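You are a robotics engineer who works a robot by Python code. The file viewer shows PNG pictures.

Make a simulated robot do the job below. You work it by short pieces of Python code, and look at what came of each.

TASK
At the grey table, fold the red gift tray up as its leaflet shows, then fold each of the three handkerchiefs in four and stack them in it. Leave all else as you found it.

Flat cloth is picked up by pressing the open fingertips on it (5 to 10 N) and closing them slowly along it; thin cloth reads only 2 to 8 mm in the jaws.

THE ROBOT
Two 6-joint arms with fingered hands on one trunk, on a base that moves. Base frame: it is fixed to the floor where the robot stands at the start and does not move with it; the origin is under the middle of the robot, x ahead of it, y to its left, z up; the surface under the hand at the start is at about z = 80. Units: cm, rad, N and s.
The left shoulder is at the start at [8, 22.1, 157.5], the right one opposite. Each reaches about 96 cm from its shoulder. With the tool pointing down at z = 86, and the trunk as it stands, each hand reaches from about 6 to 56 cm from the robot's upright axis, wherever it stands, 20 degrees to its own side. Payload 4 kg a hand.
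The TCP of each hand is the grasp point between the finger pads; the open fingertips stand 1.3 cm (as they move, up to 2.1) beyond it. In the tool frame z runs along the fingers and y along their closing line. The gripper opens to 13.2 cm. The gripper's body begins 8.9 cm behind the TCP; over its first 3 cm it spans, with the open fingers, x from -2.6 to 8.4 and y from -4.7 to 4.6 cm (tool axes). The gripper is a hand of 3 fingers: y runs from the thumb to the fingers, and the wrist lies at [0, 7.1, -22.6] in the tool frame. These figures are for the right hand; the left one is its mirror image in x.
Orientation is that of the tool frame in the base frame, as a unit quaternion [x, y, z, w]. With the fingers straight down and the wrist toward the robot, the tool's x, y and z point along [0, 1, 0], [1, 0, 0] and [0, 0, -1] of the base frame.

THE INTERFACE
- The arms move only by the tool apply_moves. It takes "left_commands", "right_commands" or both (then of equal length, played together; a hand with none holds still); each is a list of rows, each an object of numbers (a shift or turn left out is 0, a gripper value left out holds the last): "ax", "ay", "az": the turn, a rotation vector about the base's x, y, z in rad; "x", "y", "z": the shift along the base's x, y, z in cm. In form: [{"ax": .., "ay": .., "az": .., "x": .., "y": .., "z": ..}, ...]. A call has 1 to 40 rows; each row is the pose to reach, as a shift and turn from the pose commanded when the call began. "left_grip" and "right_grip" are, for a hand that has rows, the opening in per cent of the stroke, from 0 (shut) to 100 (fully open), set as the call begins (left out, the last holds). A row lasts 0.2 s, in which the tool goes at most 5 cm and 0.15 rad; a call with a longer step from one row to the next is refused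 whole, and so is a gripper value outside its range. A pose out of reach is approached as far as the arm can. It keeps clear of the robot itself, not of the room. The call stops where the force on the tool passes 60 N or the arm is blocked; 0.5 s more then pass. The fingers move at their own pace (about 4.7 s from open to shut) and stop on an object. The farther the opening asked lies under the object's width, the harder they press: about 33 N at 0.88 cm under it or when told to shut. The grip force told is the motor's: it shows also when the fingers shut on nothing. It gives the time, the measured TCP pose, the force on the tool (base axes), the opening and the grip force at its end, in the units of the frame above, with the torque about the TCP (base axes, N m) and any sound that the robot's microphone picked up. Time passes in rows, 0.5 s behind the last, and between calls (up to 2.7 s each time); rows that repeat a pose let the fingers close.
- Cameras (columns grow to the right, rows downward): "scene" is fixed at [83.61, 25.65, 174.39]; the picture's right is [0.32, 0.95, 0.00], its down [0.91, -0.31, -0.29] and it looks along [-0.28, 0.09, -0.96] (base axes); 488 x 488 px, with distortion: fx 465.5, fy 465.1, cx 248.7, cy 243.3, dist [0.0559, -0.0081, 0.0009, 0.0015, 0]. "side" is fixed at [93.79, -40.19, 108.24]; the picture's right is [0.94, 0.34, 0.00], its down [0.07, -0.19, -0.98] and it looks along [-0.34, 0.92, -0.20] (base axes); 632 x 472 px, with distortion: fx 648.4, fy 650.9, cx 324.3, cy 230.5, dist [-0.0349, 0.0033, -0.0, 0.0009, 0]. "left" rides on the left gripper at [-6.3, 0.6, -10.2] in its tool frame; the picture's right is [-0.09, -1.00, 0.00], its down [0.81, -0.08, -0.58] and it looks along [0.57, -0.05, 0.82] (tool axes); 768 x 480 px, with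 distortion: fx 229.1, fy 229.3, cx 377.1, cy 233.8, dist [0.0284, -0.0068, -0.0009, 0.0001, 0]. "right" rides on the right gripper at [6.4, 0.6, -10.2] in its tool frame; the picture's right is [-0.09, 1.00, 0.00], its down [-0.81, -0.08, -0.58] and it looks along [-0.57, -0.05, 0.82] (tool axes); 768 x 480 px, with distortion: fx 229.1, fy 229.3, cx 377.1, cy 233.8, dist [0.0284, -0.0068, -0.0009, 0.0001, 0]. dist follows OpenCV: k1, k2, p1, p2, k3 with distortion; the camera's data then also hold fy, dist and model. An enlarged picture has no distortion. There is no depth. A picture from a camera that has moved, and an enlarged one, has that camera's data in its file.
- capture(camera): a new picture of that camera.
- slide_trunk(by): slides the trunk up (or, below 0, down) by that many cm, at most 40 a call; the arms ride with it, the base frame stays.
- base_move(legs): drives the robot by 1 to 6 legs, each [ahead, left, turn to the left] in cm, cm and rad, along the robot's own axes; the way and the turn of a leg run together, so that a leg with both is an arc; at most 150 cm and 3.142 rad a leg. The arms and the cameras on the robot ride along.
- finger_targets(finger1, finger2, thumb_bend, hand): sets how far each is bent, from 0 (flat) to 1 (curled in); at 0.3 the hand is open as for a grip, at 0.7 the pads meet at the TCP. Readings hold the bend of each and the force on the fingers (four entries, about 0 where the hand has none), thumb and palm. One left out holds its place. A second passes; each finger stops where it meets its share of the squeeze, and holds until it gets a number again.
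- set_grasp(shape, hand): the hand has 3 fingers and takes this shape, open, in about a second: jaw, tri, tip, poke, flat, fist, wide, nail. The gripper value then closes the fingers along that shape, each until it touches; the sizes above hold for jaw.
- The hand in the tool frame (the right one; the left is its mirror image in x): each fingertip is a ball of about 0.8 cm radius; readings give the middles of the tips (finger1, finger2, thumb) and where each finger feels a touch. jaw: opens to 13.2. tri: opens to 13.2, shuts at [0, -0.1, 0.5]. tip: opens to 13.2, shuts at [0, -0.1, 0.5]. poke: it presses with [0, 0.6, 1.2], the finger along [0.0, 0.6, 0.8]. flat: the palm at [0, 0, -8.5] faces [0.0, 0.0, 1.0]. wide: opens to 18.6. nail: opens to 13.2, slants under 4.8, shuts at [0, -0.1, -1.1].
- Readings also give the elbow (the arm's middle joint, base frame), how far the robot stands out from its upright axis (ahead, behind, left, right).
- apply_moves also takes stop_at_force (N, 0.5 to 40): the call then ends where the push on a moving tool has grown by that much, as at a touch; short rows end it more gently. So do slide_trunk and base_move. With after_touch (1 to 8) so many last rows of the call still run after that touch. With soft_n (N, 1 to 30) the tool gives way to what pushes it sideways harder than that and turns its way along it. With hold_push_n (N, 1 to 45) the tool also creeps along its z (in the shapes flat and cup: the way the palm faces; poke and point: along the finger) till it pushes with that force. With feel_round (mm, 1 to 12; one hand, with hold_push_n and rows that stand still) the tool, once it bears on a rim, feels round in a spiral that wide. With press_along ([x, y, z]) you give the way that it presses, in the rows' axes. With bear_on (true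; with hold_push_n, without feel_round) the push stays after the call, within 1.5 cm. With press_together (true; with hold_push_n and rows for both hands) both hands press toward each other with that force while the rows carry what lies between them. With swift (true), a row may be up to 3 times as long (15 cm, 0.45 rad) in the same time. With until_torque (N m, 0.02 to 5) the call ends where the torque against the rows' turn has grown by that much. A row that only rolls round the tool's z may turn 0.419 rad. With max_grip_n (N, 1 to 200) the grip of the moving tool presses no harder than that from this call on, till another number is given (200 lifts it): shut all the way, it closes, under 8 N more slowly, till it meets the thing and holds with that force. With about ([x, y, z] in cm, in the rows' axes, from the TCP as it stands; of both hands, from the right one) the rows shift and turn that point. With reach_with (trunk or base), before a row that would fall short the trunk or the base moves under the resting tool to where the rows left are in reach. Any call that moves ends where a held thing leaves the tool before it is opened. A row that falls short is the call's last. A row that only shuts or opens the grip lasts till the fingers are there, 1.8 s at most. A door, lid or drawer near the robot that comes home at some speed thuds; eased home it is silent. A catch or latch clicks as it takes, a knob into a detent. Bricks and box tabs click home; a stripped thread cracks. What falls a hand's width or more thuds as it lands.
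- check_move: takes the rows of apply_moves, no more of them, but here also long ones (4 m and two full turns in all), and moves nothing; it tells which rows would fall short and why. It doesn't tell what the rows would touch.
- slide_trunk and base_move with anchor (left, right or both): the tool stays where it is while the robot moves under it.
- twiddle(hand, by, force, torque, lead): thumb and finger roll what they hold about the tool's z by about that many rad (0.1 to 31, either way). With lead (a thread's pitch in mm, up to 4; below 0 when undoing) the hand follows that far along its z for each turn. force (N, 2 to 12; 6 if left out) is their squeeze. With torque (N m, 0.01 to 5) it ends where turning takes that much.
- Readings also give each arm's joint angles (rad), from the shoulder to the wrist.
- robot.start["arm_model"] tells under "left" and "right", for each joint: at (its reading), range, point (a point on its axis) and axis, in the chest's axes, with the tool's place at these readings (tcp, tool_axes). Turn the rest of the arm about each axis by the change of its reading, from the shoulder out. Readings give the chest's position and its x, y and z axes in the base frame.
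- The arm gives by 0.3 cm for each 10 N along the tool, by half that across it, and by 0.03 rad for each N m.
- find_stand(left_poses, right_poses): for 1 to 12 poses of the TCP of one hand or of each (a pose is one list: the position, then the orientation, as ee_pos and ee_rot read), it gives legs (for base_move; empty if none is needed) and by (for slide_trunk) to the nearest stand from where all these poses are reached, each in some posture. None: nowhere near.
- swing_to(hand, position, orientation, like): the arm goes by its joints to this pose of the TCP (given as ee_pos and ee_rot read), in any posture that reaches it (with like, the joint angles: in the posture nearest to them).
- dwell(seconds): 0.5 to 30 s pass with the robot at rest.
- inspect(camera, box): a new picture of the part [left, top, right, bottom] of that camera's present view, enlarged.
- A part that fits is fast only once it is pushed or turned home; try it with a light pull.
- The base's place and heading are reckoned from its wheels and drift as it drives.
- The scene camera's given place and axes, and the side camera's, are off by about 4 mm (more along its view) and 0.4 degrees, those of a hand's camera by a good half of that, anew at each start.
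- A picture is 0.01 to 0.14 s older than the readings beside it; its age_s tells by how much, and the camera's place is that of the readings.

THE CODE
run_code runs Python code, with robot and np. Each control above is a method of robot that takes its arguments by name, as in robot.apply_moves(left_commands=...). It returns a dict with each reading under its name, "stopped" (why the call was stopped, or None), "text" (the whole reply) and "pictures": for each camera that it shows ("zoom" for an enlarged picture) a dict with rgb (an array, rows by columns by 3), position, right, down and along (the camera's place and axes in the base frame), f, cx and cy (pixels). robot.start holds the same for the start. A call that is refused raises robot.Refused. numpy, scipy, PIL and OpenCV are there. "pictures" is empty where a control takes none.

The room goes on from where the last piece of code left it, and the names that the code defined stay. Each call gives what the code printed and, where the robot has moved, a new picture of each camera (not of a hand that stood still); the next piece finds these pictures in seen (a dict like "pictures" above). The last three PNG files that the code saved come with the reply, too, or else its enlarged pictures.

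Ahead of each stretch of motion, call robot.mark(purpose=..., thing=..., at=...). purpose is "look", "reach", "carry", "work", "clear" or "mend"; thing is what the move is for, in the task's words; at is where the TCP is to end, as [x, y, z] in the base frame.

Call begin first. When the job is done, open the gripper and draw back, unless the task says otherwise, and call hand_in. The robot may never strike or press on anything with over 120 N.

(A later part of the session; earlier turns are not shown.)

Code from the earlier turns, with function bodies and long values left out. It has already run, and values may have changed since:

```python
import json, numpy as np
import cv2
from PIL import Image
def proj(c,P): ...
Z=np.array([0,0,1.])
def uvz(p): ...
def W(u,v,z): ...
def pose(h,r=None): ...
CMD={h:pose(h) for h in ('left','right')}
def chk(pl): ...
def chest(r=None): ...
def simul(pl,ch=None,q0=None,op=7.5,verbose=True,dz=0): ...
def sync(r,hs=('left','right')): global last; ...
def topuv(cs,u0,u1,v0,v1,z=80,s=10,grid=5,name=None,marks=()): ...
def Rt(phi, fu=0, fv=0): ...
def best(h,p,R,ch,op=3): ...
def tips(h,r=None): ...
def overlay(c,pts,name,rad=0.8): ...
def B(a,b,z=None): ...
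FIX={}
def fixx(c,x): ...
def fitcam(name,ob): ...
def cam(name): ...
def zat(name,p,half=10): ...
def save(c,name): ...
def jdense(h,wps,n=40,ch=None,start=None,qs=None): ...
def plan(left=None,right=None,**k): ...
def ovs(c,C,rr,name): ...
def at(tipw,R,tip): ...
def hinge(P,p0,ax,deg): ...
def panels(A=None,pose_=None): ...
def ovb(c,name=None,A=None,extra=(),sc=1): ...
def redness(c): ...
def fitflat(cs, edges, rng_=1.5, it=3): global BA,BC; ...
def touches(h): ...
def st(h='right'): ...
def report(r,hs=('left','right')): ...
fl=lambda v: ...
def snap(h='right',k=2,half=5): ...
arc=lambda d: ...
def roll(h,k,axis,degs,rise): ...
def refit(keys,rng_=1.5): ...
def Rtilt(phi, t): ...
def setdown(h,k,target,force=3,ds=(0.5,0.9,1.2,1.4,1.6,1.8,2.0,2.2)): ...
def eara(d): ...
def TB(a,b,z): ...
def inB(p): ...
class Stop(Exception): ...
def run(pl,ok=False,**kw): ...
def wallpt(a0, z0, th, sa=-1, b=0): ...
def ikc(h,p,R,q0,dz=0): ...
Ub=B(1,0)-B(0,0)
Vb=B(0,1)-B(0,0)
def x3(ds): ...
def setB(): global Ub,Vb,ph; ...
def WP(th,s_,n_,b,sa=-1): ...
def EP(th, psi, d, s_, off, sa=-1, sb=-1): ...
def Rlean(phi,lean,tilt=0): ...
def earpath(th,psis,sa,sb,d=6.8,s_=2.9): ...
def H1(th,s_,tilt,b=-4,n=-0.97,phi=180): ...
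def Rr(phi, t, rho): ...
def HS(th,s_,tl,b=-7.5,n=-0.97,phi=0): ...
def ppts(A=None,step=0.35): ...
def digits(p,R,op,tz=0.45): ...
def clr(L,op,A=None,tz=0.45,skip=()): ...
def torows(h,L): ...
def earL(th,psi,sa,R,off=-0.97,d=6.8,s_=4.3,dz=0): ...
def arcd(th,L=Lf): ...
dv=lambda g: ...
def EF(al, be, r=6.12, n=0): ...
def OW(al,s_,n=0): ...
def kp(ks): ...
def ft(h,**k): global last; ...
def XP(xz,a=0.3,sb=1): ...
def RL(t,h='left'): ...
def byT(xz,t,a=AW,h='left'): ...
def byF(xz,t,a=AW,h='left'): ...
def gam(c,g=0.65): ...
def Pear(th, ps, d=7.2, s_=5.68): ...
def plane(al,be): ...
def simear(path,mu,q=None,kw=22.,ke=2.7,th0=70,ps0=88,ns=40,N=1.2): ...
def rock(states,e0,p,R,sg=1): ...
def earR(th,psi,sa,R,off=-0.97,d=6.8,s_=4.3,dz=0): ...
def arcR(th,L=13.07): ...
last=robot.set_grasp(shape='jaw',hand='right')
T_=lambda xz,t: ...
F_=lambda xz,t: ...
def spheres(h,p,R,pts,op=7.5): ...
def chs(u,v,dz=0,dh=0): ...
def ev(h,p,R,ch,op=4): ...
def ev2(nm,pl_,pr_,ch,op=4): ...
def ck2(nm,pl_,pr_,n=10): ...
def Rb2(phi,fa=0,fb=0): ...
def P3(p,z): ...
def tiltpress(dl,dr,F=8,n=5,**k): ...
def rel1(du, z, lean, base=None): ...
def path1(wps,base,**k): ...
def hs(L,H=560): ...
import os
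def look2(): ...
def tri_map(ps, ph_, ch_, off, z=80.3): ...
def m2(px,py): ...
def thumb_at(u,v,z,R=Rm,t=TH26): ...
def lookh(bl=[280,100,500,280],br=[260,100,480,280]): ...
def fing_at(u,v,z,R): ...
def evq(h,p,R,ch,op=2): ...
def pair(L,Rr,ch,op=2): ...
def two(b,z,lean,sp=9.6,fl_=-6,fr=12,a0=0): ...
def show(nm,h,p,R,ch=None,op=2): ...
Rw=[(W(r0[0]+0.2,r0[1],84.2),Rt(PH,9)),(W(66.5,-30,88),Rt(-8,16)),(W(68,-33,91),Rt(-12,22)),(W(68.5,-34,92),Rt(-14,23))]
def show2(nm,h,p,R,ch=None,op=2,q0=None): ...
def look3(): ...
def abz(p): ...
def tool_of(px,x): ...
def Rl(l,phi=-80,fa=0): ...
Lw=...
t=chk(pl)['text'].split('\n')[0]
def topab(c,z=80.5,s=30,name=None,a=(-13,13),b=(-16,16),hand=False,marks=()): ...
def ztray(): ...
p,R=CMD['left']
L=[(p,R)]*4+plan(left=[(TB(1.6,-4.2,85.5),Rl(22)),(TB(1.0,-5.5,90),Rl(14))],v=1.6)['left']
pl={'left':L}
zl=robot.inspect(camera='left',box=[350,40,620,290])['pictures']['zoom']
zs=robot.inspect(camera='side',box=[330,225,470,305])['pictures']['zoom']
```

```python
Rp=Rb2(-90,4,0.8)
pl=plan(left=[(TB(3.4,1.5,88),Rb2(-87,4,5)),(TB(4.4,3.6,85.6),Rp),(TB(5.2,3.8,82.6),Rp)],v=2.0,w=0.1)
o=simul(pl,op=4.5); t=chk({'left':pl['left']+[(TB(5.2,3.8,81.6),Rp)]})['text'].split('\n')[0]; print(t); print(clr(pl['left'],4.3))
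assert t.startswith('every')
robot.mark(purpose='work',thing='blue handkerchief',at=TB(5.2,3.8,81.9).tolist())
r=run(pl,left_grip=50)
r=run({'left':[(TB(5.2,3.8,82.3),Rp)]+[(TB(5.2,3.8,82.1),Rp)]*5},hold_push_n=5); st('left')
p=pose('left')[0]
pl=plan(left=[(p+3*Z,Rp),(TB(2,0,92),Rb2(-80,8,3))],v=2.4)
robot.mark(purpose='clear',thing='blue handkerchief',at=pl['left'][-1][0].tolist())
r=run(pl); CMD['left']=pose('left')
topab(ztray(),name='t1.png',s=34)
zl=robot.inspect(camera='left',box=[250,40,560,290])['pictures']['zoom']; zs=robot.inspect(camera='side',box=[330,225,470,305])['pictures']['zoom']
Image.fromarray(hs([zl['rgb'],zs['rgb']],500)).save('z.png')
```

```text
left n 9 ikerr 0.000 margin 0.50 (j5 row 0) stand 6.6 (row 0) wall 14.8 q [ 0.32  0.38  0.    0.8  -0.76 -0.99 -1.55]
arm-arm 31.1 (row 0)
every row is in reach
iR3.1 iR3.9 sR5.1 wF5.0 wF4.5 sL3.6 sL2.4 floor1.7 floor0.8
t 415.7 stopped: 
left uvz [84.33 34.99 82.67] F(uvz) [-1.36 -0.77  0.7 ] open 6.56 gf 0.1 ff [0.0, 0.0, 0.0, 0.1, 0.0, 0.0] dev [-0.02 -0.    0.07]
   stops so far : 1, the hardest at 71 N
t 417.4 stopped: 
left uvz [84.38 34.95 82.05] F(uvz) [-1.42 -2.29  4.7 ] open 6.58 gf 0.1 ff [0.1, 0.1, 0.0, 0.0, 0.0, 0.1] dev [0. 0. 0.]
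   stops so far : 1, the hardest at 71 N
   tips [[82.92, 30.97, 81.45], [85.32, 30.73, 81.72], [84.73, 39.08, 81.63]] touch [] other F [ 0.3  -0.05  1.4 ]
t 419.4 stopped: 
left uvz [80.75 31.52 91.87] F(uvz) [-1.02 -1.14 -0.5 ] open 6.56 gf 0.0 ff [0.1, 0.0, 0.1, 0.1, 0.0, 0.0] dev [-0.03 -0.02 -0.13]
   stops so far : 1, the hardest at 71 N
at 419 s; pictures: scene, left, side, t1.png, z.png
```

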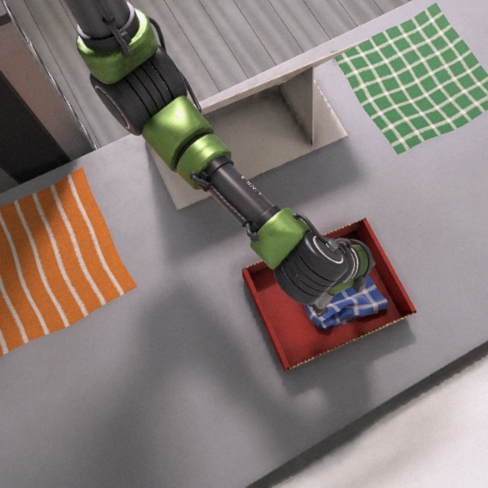

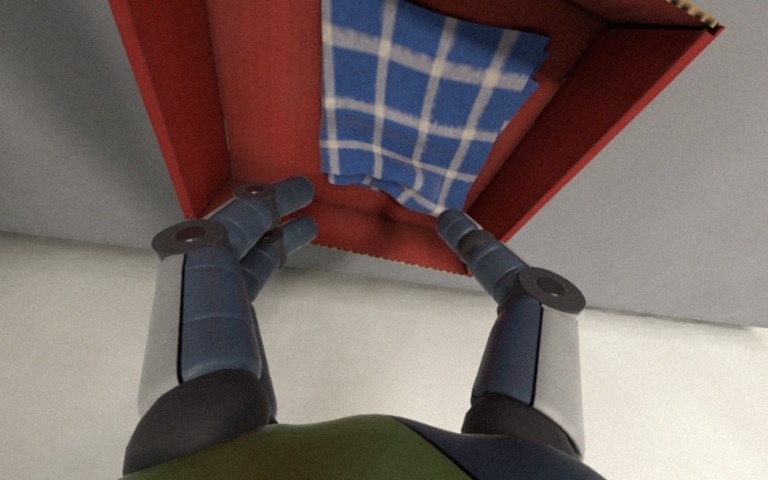

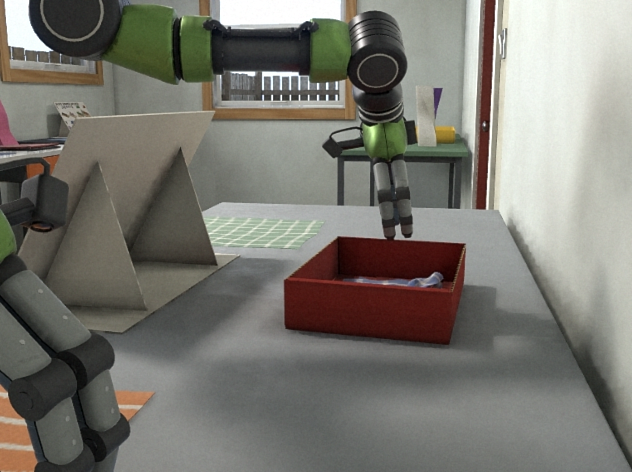

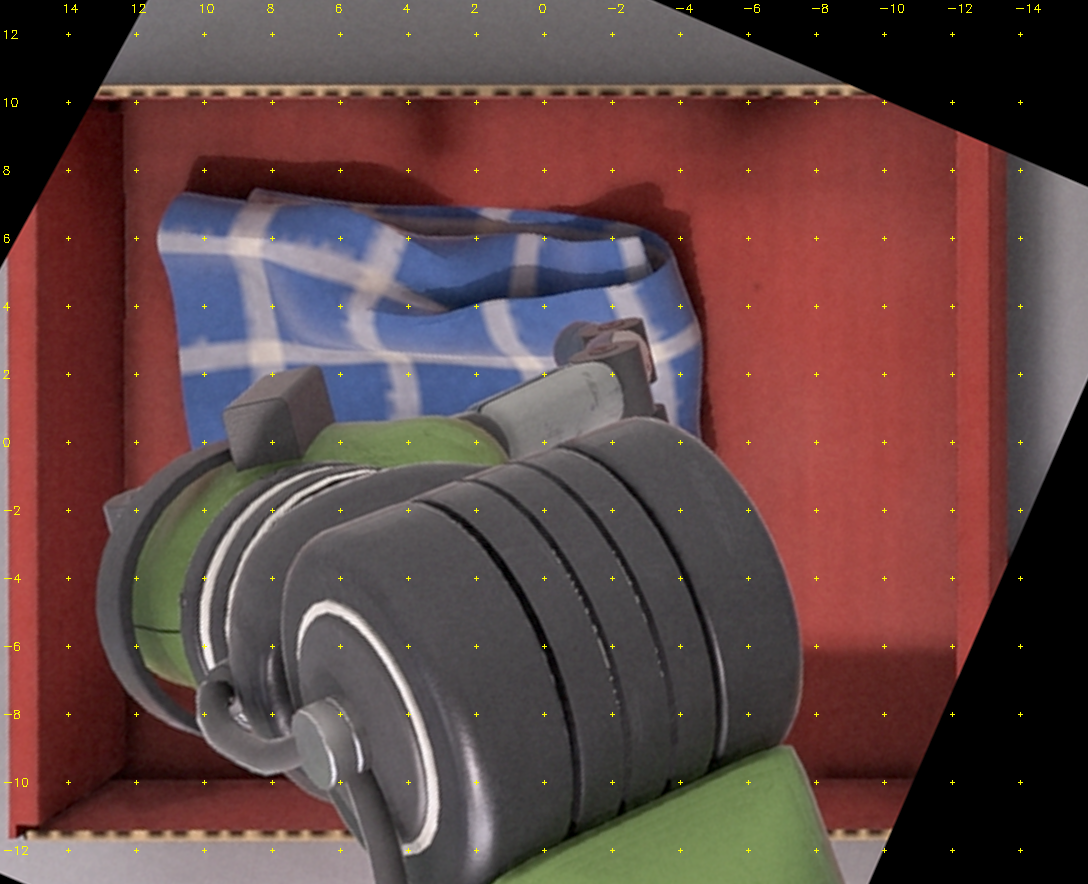

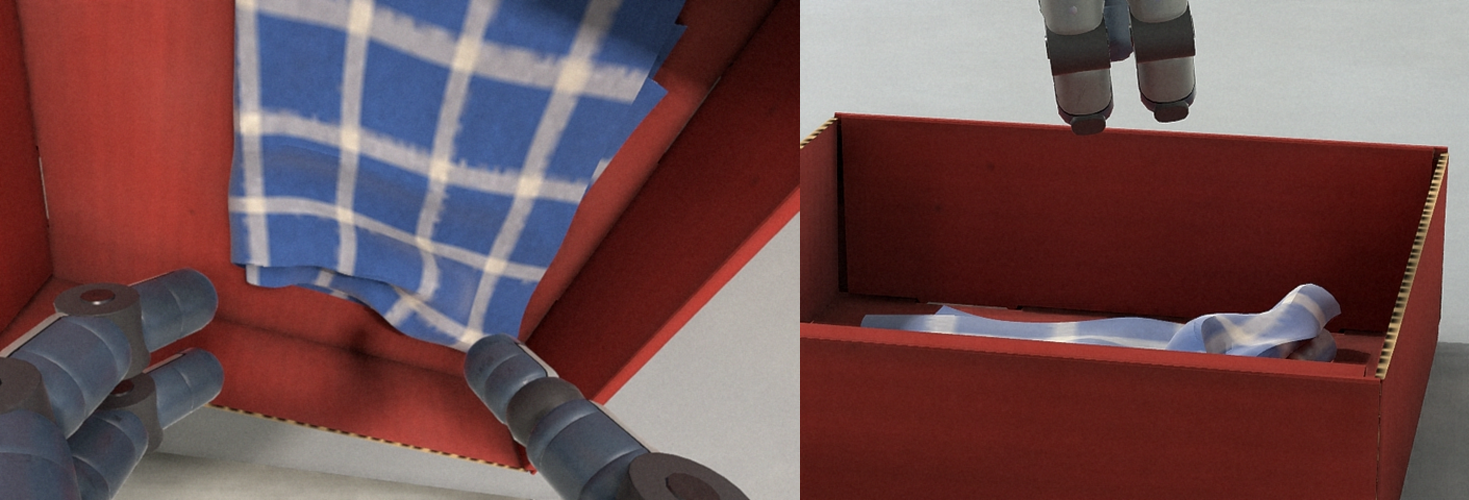

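```python
print({k:last[k] for k in last if 'base' in k or 'out from' in k or 'stands' in k})
def basepose():
    k=[k for k in last if 'base' in k][0]; return np.array(last[k],float)
bp=basepose(); print(bp, uvz(np.r_[bp[:2],0]))
def leg_to(u,v,hd=None,frm=None):
    bp=basepose() if frm is None else frm; d=W(u,v,0)[:2]-bp[:2]; c,s=np.cos(bp[2]),np.sin(bp[2])
    return [float(c*d[0]+s*d[1]),float(-s*d[0]+c*d[1]),0.0 if hd is None else float(hd-bp[2])]
print(leg_to(-4,-11))
du,dv=uvz(np.r_[bp[:2],0])[:2]-np.array([-4,-11])
Lw=[(W(79.5,22,93),Rt(-65,12)),(W(77,8,91.5),Rt(-25,18)),(W(44.3+du,-3.0+dv,89),Rt(0,16))]
Rw=[(W(71,-31,91.5),Rt(-10,21)),(W(74,-27,90.3),Rt(-5,18)),(W(44.0+du,-27.2+dv,89),Rt(0,16))]
pl=plan(left=Lw,right=Rw,v=3.5,w=0.14)
o=simul(pl,op=4); t=chk(pl)['text'].split('\n')[0]; print(t); print(clr(pl['left'],4.0))
# clearance to the leaflet stand along the drive
for f in np.linspace(0,1,6):
    ch=chest(); ch=(ch[0]-W(du*f,dv*f,0),ch[1]); p,R=pl['left'][-1]; show('drive %.1f'%f,'left',p-W(du*f,dv*f,0),R,ch)
```

```text
{'stands out': [55.0, 29.0, 48.0, 32.0]}
Traceback (most recent call last):
  File "code199", line 4, in <module>
    bp=basepose(); print(bp, uvz(np.r_[bp[:2],0]))
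  File "code199", line 3, in basepose
    k=[k for k in last if 'base' in k][0]; return np.array(last[k],float)
      ~~~~~~~~~~~~~~~~~~~~~~~~~~~~~~~~^^^
IndexError: list index out of range
at 419 s; pictures: none, as the robot has not moved
```

```python
def basepose(): return np.array(last['robot x, y, heading'],float)
bp=basepose(); print(bp, uvz(np.r_[bp[:2],0]))
def leg_to(u,v,hd=None,frm=None):
    bp=basepose() if frm is None else frm; d=W(u,v,0)[:2]-bp[:2]; c,s=np.cos(bp[2]),np.sin(bp[2])
    return [float(c*d[0]+s*d[1]),float(-s*d[0]+c*d[1]),0.0 if hd is None else float(hd-bp[2])]
print(leg_to(-4,-11))
du,dv=uvz(np.r_[bp[:2],0])[:2]-np.array([-4,-11])
Lw=[(W(79.5,22,93),Rt(-65,12)),(W(77,8,91.5),Rt(-25,19)),(W(44.3+du,-3.0+dv,88.5),Rt(0,16))]
Rw=[(W(71,-31,91.5),Rt(-10,21)),(W(74,-27,90.3),Rt(-5,18)),(W(44.0+du,-27.2+dv,88.5),Rt(0,16))]
pl=plan(left=Lw,right=Rw,v=3.5,w=0.14)
o=simul(pl,op=4); t=chk(pl)['text'].split('\n')[0]; print(t); print(clr(pl['left'],4.0))
for f in np.linspace(0,1,6):
    ch=chest(); ch=(ch[0]-W(du*f,dv*f,0),ch[1]); p,R=pl['left'][-1]; show('drive %.1f'%f,'left',p-W(du*f,dv*f,0),R,ch)
for h,v_ in (('left',-3),('right',-27.2)): show('pinch '+h,h,W(44.2,v_,81.3),Rt(0,-0.6),ch)
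```

```text
[28.82 -3.27  0.15] [27.8  -8.27  0.  ]
[-31.72785212767232, -3.4660469134410263, 0.0]
left n 13 ikerr 0.000 margin 0.05 (j5 row 9) stand 5.4 (row 8) wall 19.7 q [-0.32  0.12  0.    1.39  0.16 -1.88  0.39]
right n 13 ikerr 0.000 margin 0.06 (j5 row 7) stand 37.3 (row 12) wall 22.2 q [-0.17  0.07  0.    1.45  0.04 -1.92  0.12]
arm-arm 6.2 (row 12)
every row is in reach
wF7.3 iR6.1 iR5.2 oR5.4 iR4.7 oR3.7 oR4.3 sR6.3 sR8.9 sR11.6 sR14.1 sR15.5 sR16.3
  drive 0.0 e0.000 j4 1.39 mg 0.12(j5) cl 6.5
  drive 0.2 e0.000 j4 1.39 mg 0.12(j5) cl 5.9
  drive 0.4 e0.000 j4 1.39 mg 0.12(j5) cl 6.6
  drive 0.6 e0.000 j4 1.39 mg 0.12(j5) cl 9.3
  drive 0.8 e0.000 j4 1.39 mg 0.12(j5) cl 11.1
  drive 1.0 e0.000 j4 1.39 mg 0.12(j5) cl 12.3
  pinch left e0.000 j4 0.67 mg 0.23(j5) cl 10.8
  pinch right e0.000 j4 0.75 mg 0.18(j5) cl 33.0
at 419 s; pictures: scene, side
```

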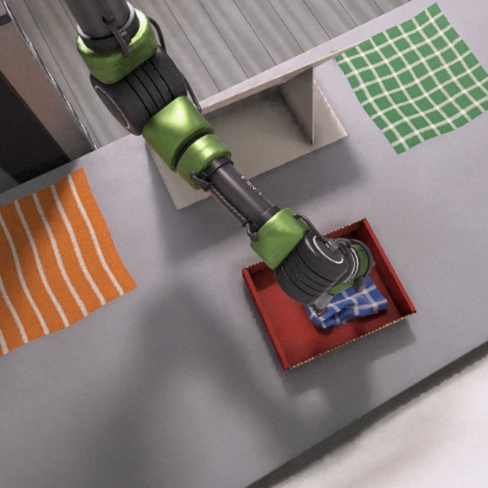

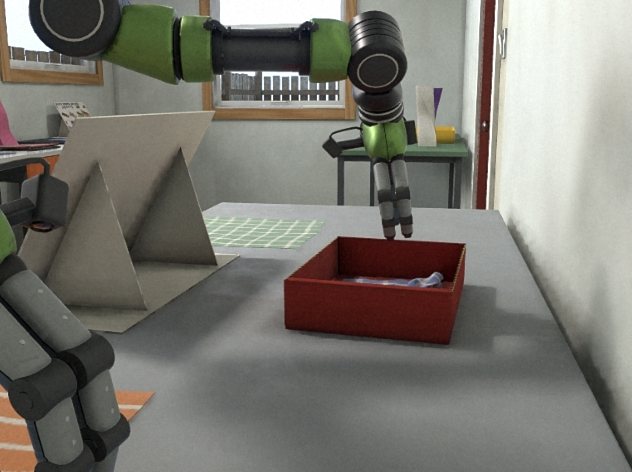

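```python
robot.mark(purpose='reach',thing='orange handkerchief',at=W(44.3,-3,88.5).tolist())
r=run(pl,left_grip=24,right_grip=24,quiet=True)
r=robot.base_move(legs=[leg_to(-4,-11)]); sync(r); report(r); print(basepose(),uvz(np.r_[basepose()[:2],0]))
def maps(u0,u1,v0,v1,z=80.1,s=20):
    ims=[]
    for h in ('left','right'):
        topuv(cam(h),u0,u1,v0,v1,z=z,s=s,grid=2,name='tmp.png',marks=[uvz(t)[:2] for t in tips(h)]); ims.append(np.array(Image.open('tmp.png'))); os.remove('tmp.png')
    Image.fromarray(np.hstack(ims)).save('maps.png')
maps(26,62,-34,5)
```

```text
t 425.1 stopped: 
left uvz [44.08 -3.35 88.65] F(uvz) [ 0.28 -1.27 -0.1 ] open 3.13 gf 0.2 ff [0.0, 0.0, 0.0, 0.1, 0.0, 0.0] dev [0. 0. 0.]
right uvz [ 43.65 -27.66  88.7 ] F(uvz) [ 0.14 -0.33  1.4 ] open 3.1 gf 0.1 ff [0.0, 0.1, 0.0, 0.0, 0.0, 0.1] dev [0. 0. 0.]
   stops so far : 1, the hardest at 71 N
[ -1.29 -11.41   0.16] [ -3.27 -11.01   0.  ]
at 425 s; pictures: scene, right, left, side, maps.png
```

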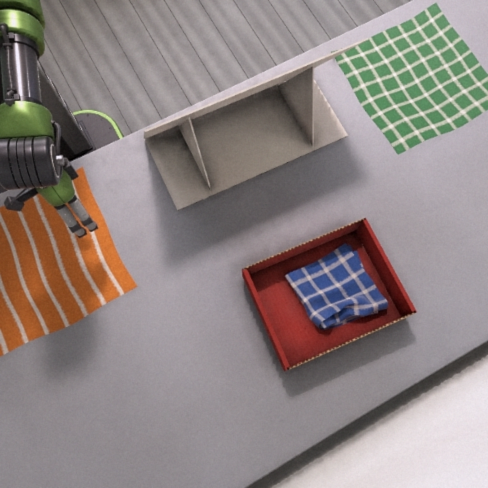

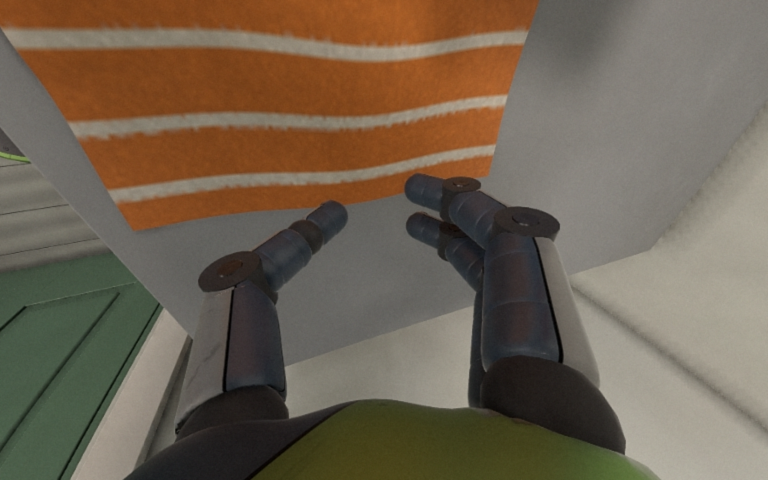

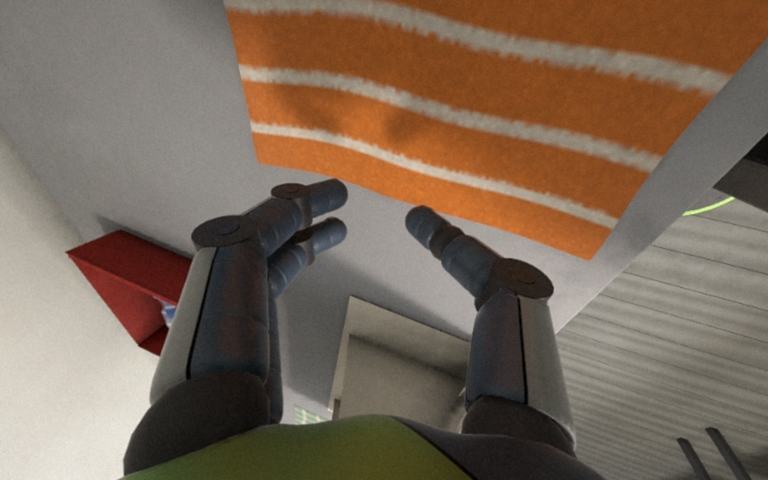

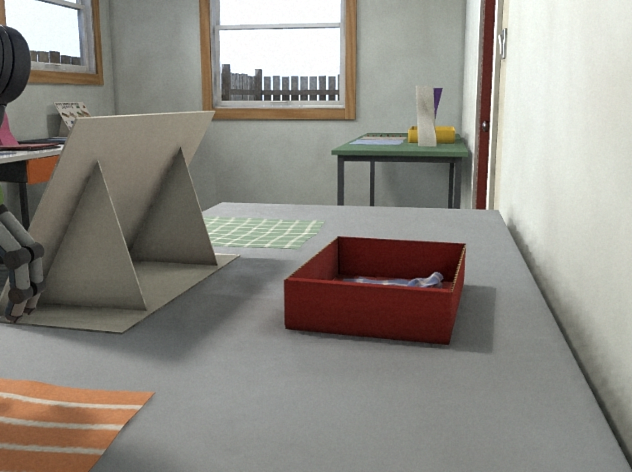

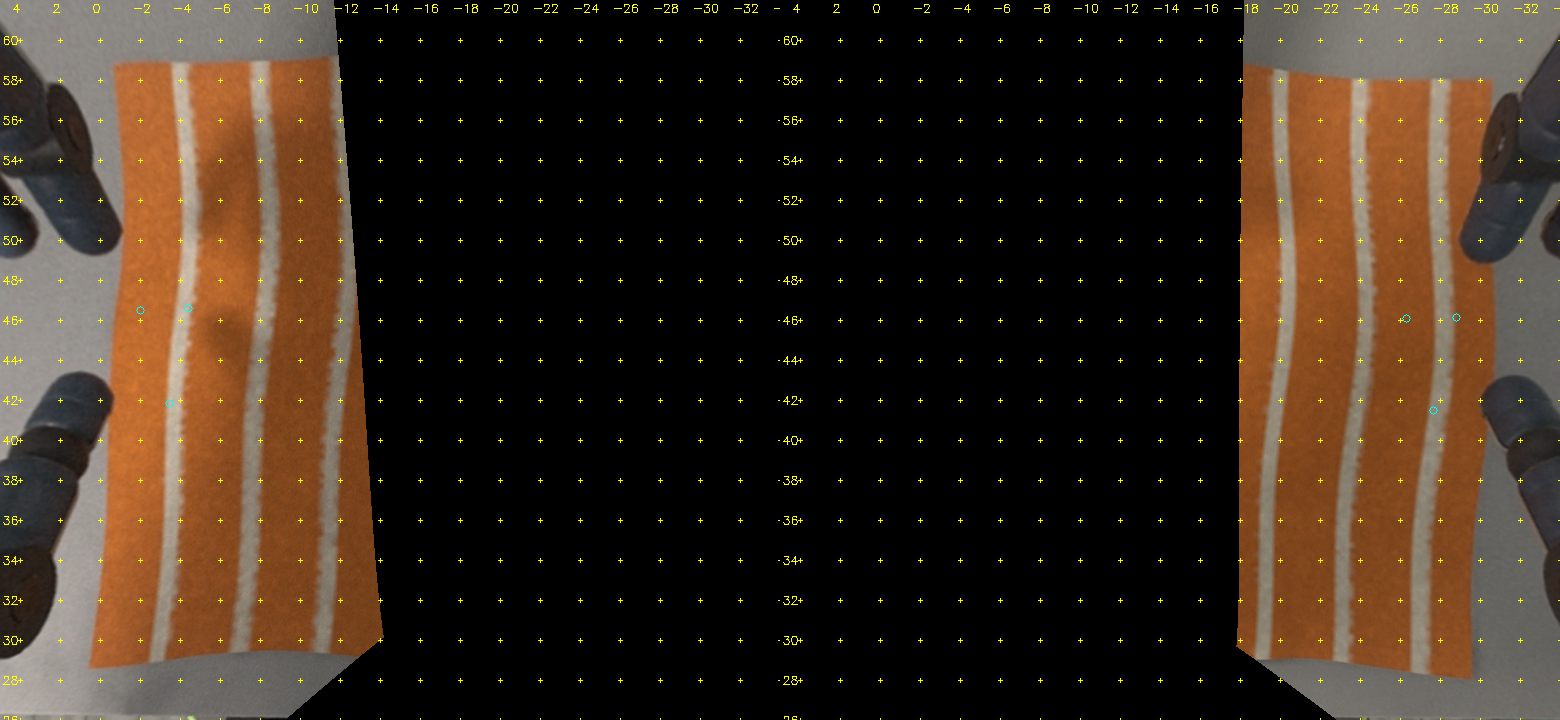

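```python
PH=-1.9; PP={'left':np.array([43.85,-3.6]),'right':np.array([43.15,-27.8])}; RR={'left':Rt(PH,-1.1),'right':Rt(PH,-0.9)}
def press2():
    pl=plan(**{h:[(P3(PP[h],83.2),Rt(PH,1.5)),(P3(PP[h],81.7),RR[h])] for h in PP},v=1.8,w=0.1)
    o=simul(pl,op=3); t=chk(pl)['text'].split('\n')[0]; print(t); assert t.startswith('every')
    r=run(pl,quiet=True); m0={h:(np.array(last[h+'_moment']),np.array(last[h+'_contact_force'])) for h in PP}
    r=run({h:[(P3(PP[h],81.55),RR[h])]+[(P3(PP[h],81.45),RR[h])]*4 for h in PP},hold_push_n=8,max_grip_n=15)
    for h in PP:
        dM=np.array(last[h+'_moment'])-m0[h][0]; dF=np.array(last[h+'_contact_force'])-m0[h][1]; cp=np.cross(dF,dM)/(dF@dF)*100
        print(h,'dF',uvz(dF),'contact (tool)',(cp@CMD[h][1]).round(1)); st(h)
robot.mark(purpose='reach',thing='orange handkerchief',at=P3(PP['left'],81.4).tolist())
press2(); maps(26,62,-34,5)
```

```text
left n 6 ikerr 0.000 margin 0.11 (j5 row 1) stand 11.5 (row 3) wall 47.2 q [-0.28  0.45  0.    0.66  0.19 -1.79  0.27]
right n 6 ikerr 0.000 margin 0.07 (j5 row 1) stand 32.7 (row 0) wall 48.0 q [-0.14  0.37  0.    0.79  0.08 -1.86  0.11]
arm-arm 6.2 (row 4)
every row is in reach
t 428.6 stopped: 
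left uvz [44.16 -3.6  81.54] F(uvz) [-1.03 -1.24  9.1 ] open 3.04 gf 0.1 ff [0.0, 0.1, 0.1, 0.0, 0.0, 0.0] dev [0. 0. 0.]
right uvz [ 43.49 -27.77  81.5 ] F(uvz) [-0.41 -0.03  8.3 ] open 3.07 gf 0.1 ff [0.0, 0.0, 0.1, 0.1, 0.1, 0.0] dev [0. 0. 0.]
   stops so far : 1, the hardest at 71 N
left dF [-0.72  0.53  8.7 ] contact (tool) [ 0.4 -1.7  0.2]
   tips [[46.63, -4.76, 81.03], [46.56, -2.37, 80.98], [41.73, -3.58, 81.08]] touch [] other F [-0.41 -0.03  8.3 ]
right dF [-0.88 -0.35  7.2 ] contact (tool) [ 1.3 -1.3  0.1]
   tips [[45.91, -26.5, 81.01], [45.91, -28.99, 80.97], [41.1, -27.74, 81.11]] touch [] other F [-1.03 -1.24  9.1 ]
at 429 s; pictures: scene, right, left, side, maps.png
```

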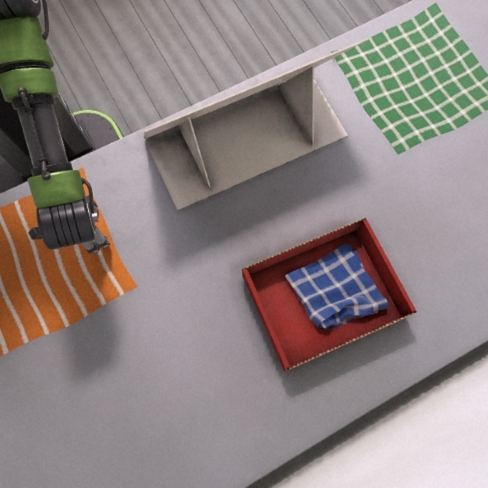

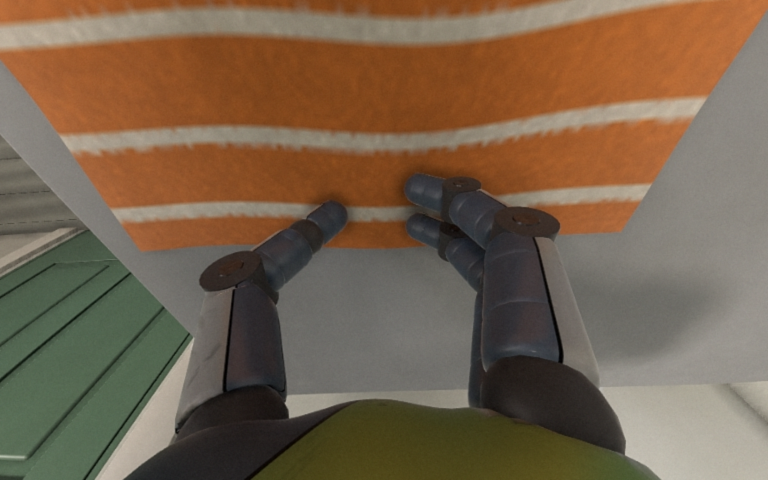

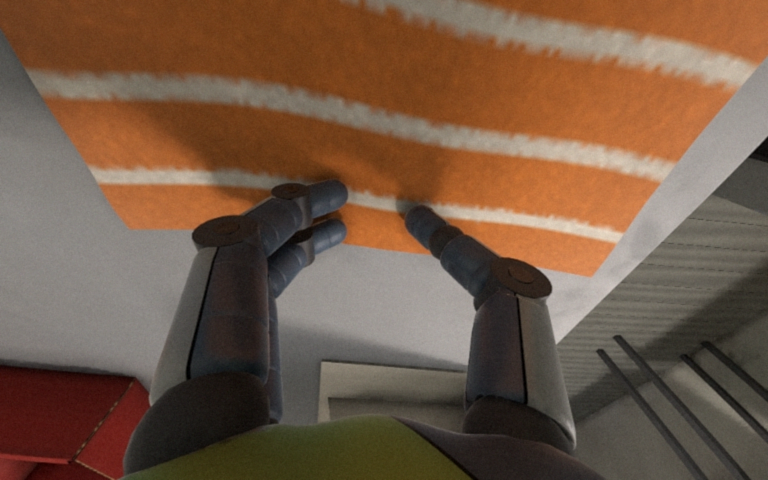

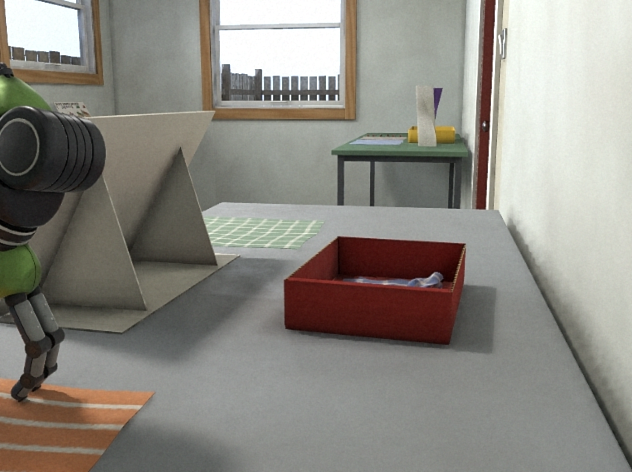

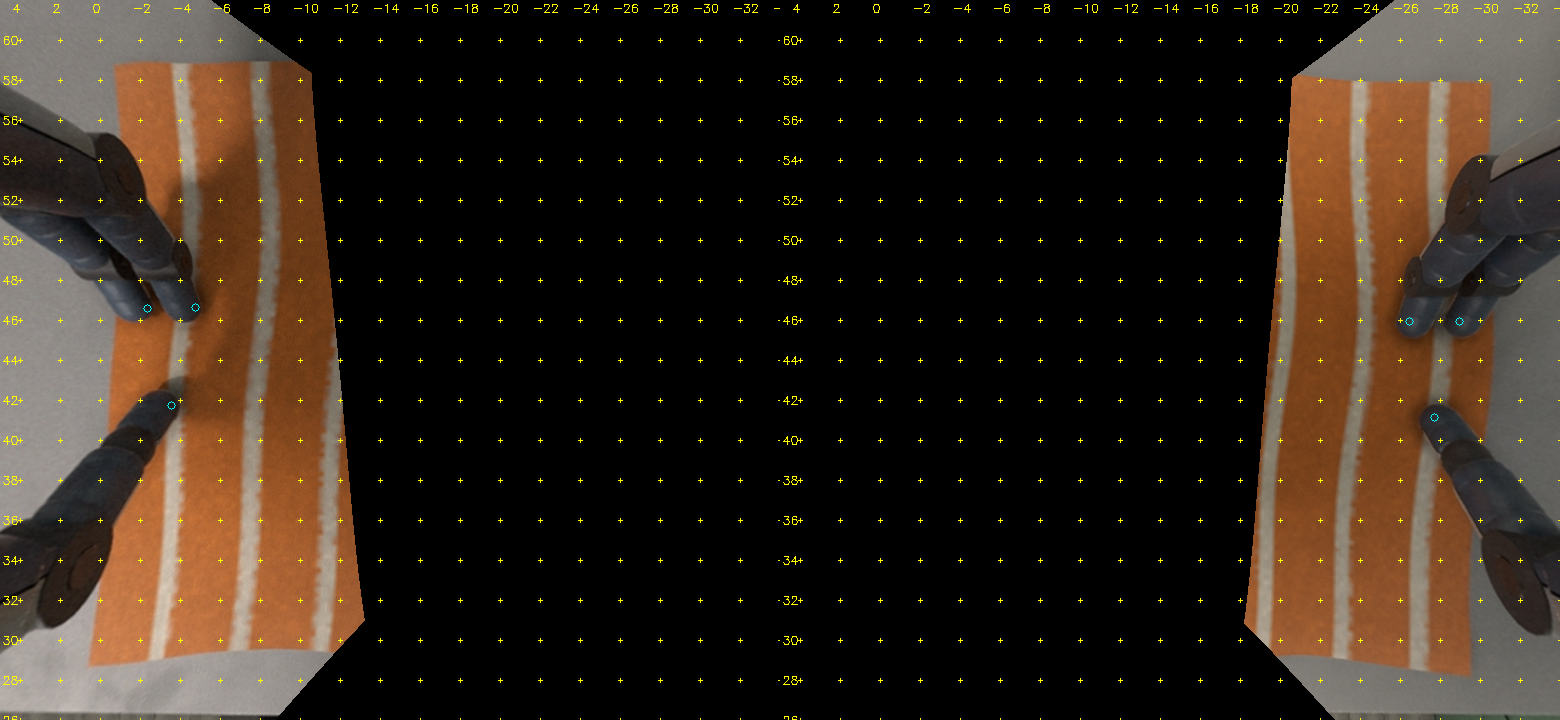

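```python
robot.mark(purpose='work',thing='orange handkerchief',at=P3(PP['left'],81.5).tolist())
r=tiltpress(0.5,0.4,F=8,n=8,left_grip=0,right_grip=0,ok=True); st('left'); st('right')
maps(26,62,-34,5); lookh([280,60,500,300],[260,60,480,300])
```

```text
t 430.9 stopped: 
left uvz [44.26 -3.67 81.55] F(uvz) [ 0.34 -3.21  6.8 ] open 0.0 gf 15.3 ff [0.0, 0.1, 0.0, 0.1, 0.0, 0.1] dev [0. 0. 0.]
right uvz [ 43.6  -27.69  81.51] F(uvz) [1.02 1.75 9.1 ] open 0.0 gf 15.5 ff [0.2, 0.0, 0.0, 0.1, 0.1, 0.0] dev [0. 0. 0.]
   stops so far : 1, the hardest at 71 N
   tips [[44.74, -4.85, 81.08], [44.78, -2.5, 81.01], [43.64, -3.69, 81.11]] touch [] other F [1.02 1.75 9.1 ]
   tips [[44.12, -26.49, 80.87], [44.11, -28.9, 81.0], [42.84, -27.72, 81.09]] touch [] other F [ 0.34 -3.21  6.8 ]
at 431 s; pictures: scene, right, left, side, maps.png, zh.png
```

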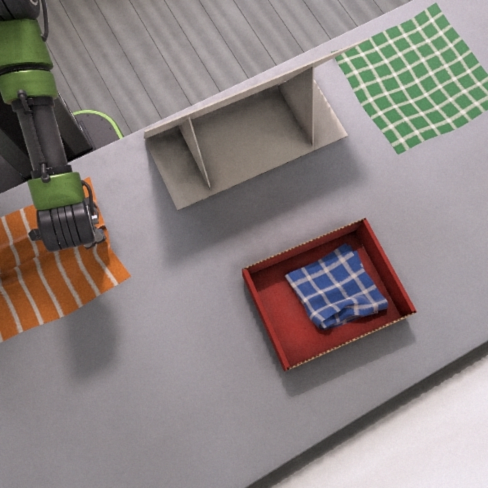

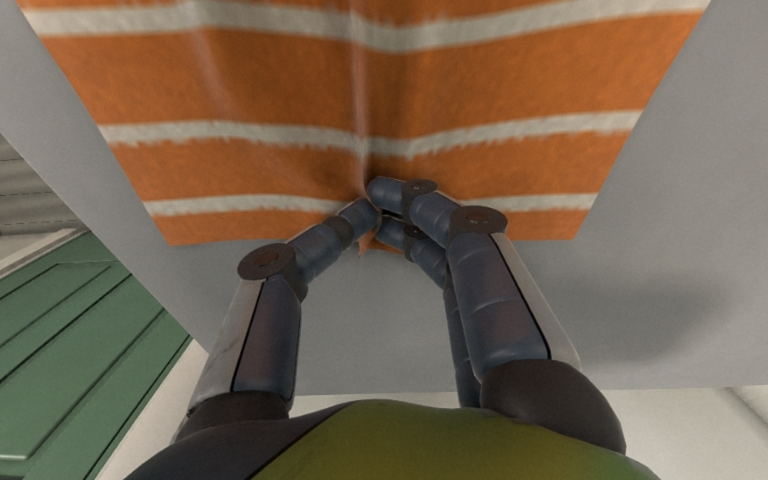

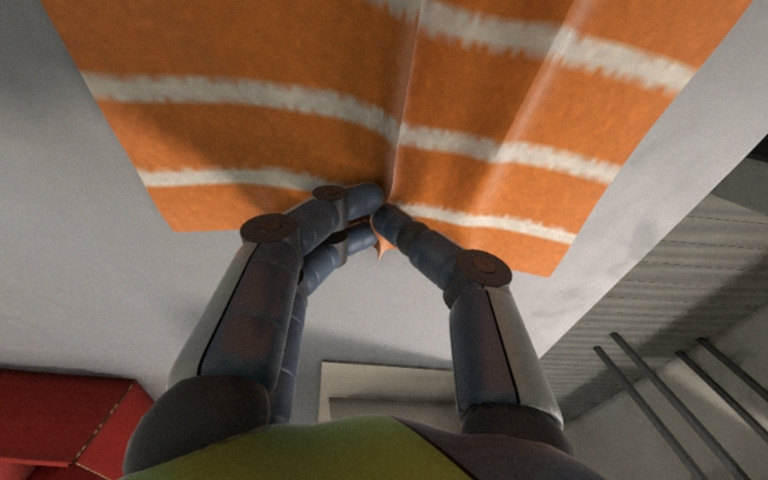

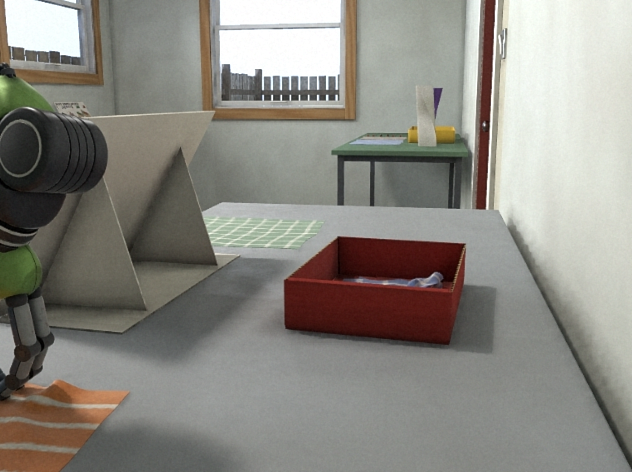

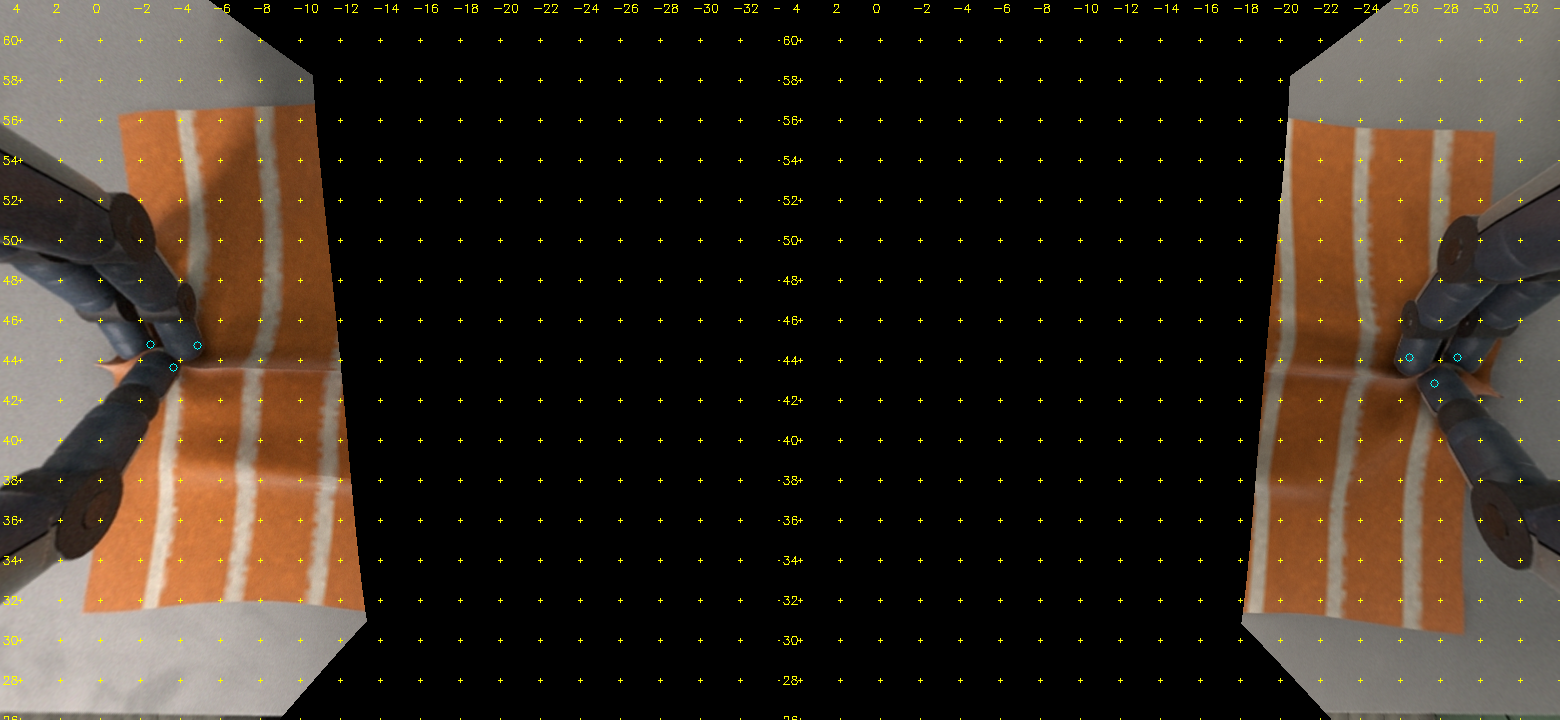

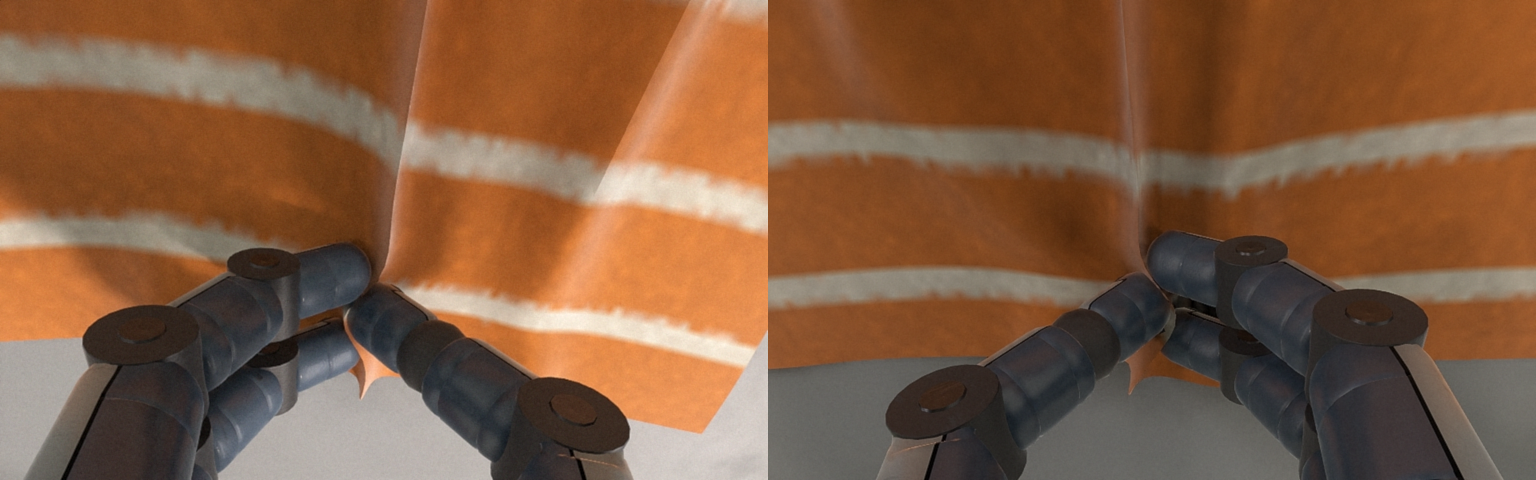

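```python
base1={h:uvz(CMD[h][0])[:2] for h in ('left','right')}
pl=path1([(0,84,2.5),(2.0,89.5,16),(6.5,97.0,29)],base1,v=1.8,w=0.1)
o=simul(pl,op=1); t=chk(pl)['text'].split('\n')[0]; print(t); assert t.startswith('every')
robot.mark(purpose='work',thing='orange handkerchief',at=pl['left'][-1][0].tolist())
r=run(pl,ok=True); lookh([300,0,560,270],[210,0,470,270])
```

```text
left n 11 ikerr 0.000 margin 0.09 (j5 row 3) stand 11.7 (row 1) wall 47.1 q [-0.32  0.14  0.    1.6   0.06 -1.9   0.36]
right n 11 ikerr 0.000 margin 0.05 (j5 row 3) stand 32.7 (row 8) wall 47.9 q [-0.15  0.09  0.    1.66  0.03 -1.93  0.14]
arm-arm 6.1 (row 1)
every row is in reach
t 434.1 stopped: 
left uvz [50.68 -3.84 96.69] F(uvz) [ 0.23 -3.29 -0.4 ] open 0.0 gf 15.3 ff [0.0, 0.0, 0.1, 0.1, 0.0, 0.1] dev [-0.08  0.05 -0.31]
right uvz [ 49.93 -27.94  96.63] F(uvz) [0.35 1.97 1.3 ] open 0.0 gf 15.2 ff [0.0, 0.0, 0.0, 0.0, 0.0, 0.0] dev [-0.16 -0.03 -0.37]
   stops so far : 1, the hardest at 71 N
at 434 s; pictures: scene, right, left, side, zh.png
```

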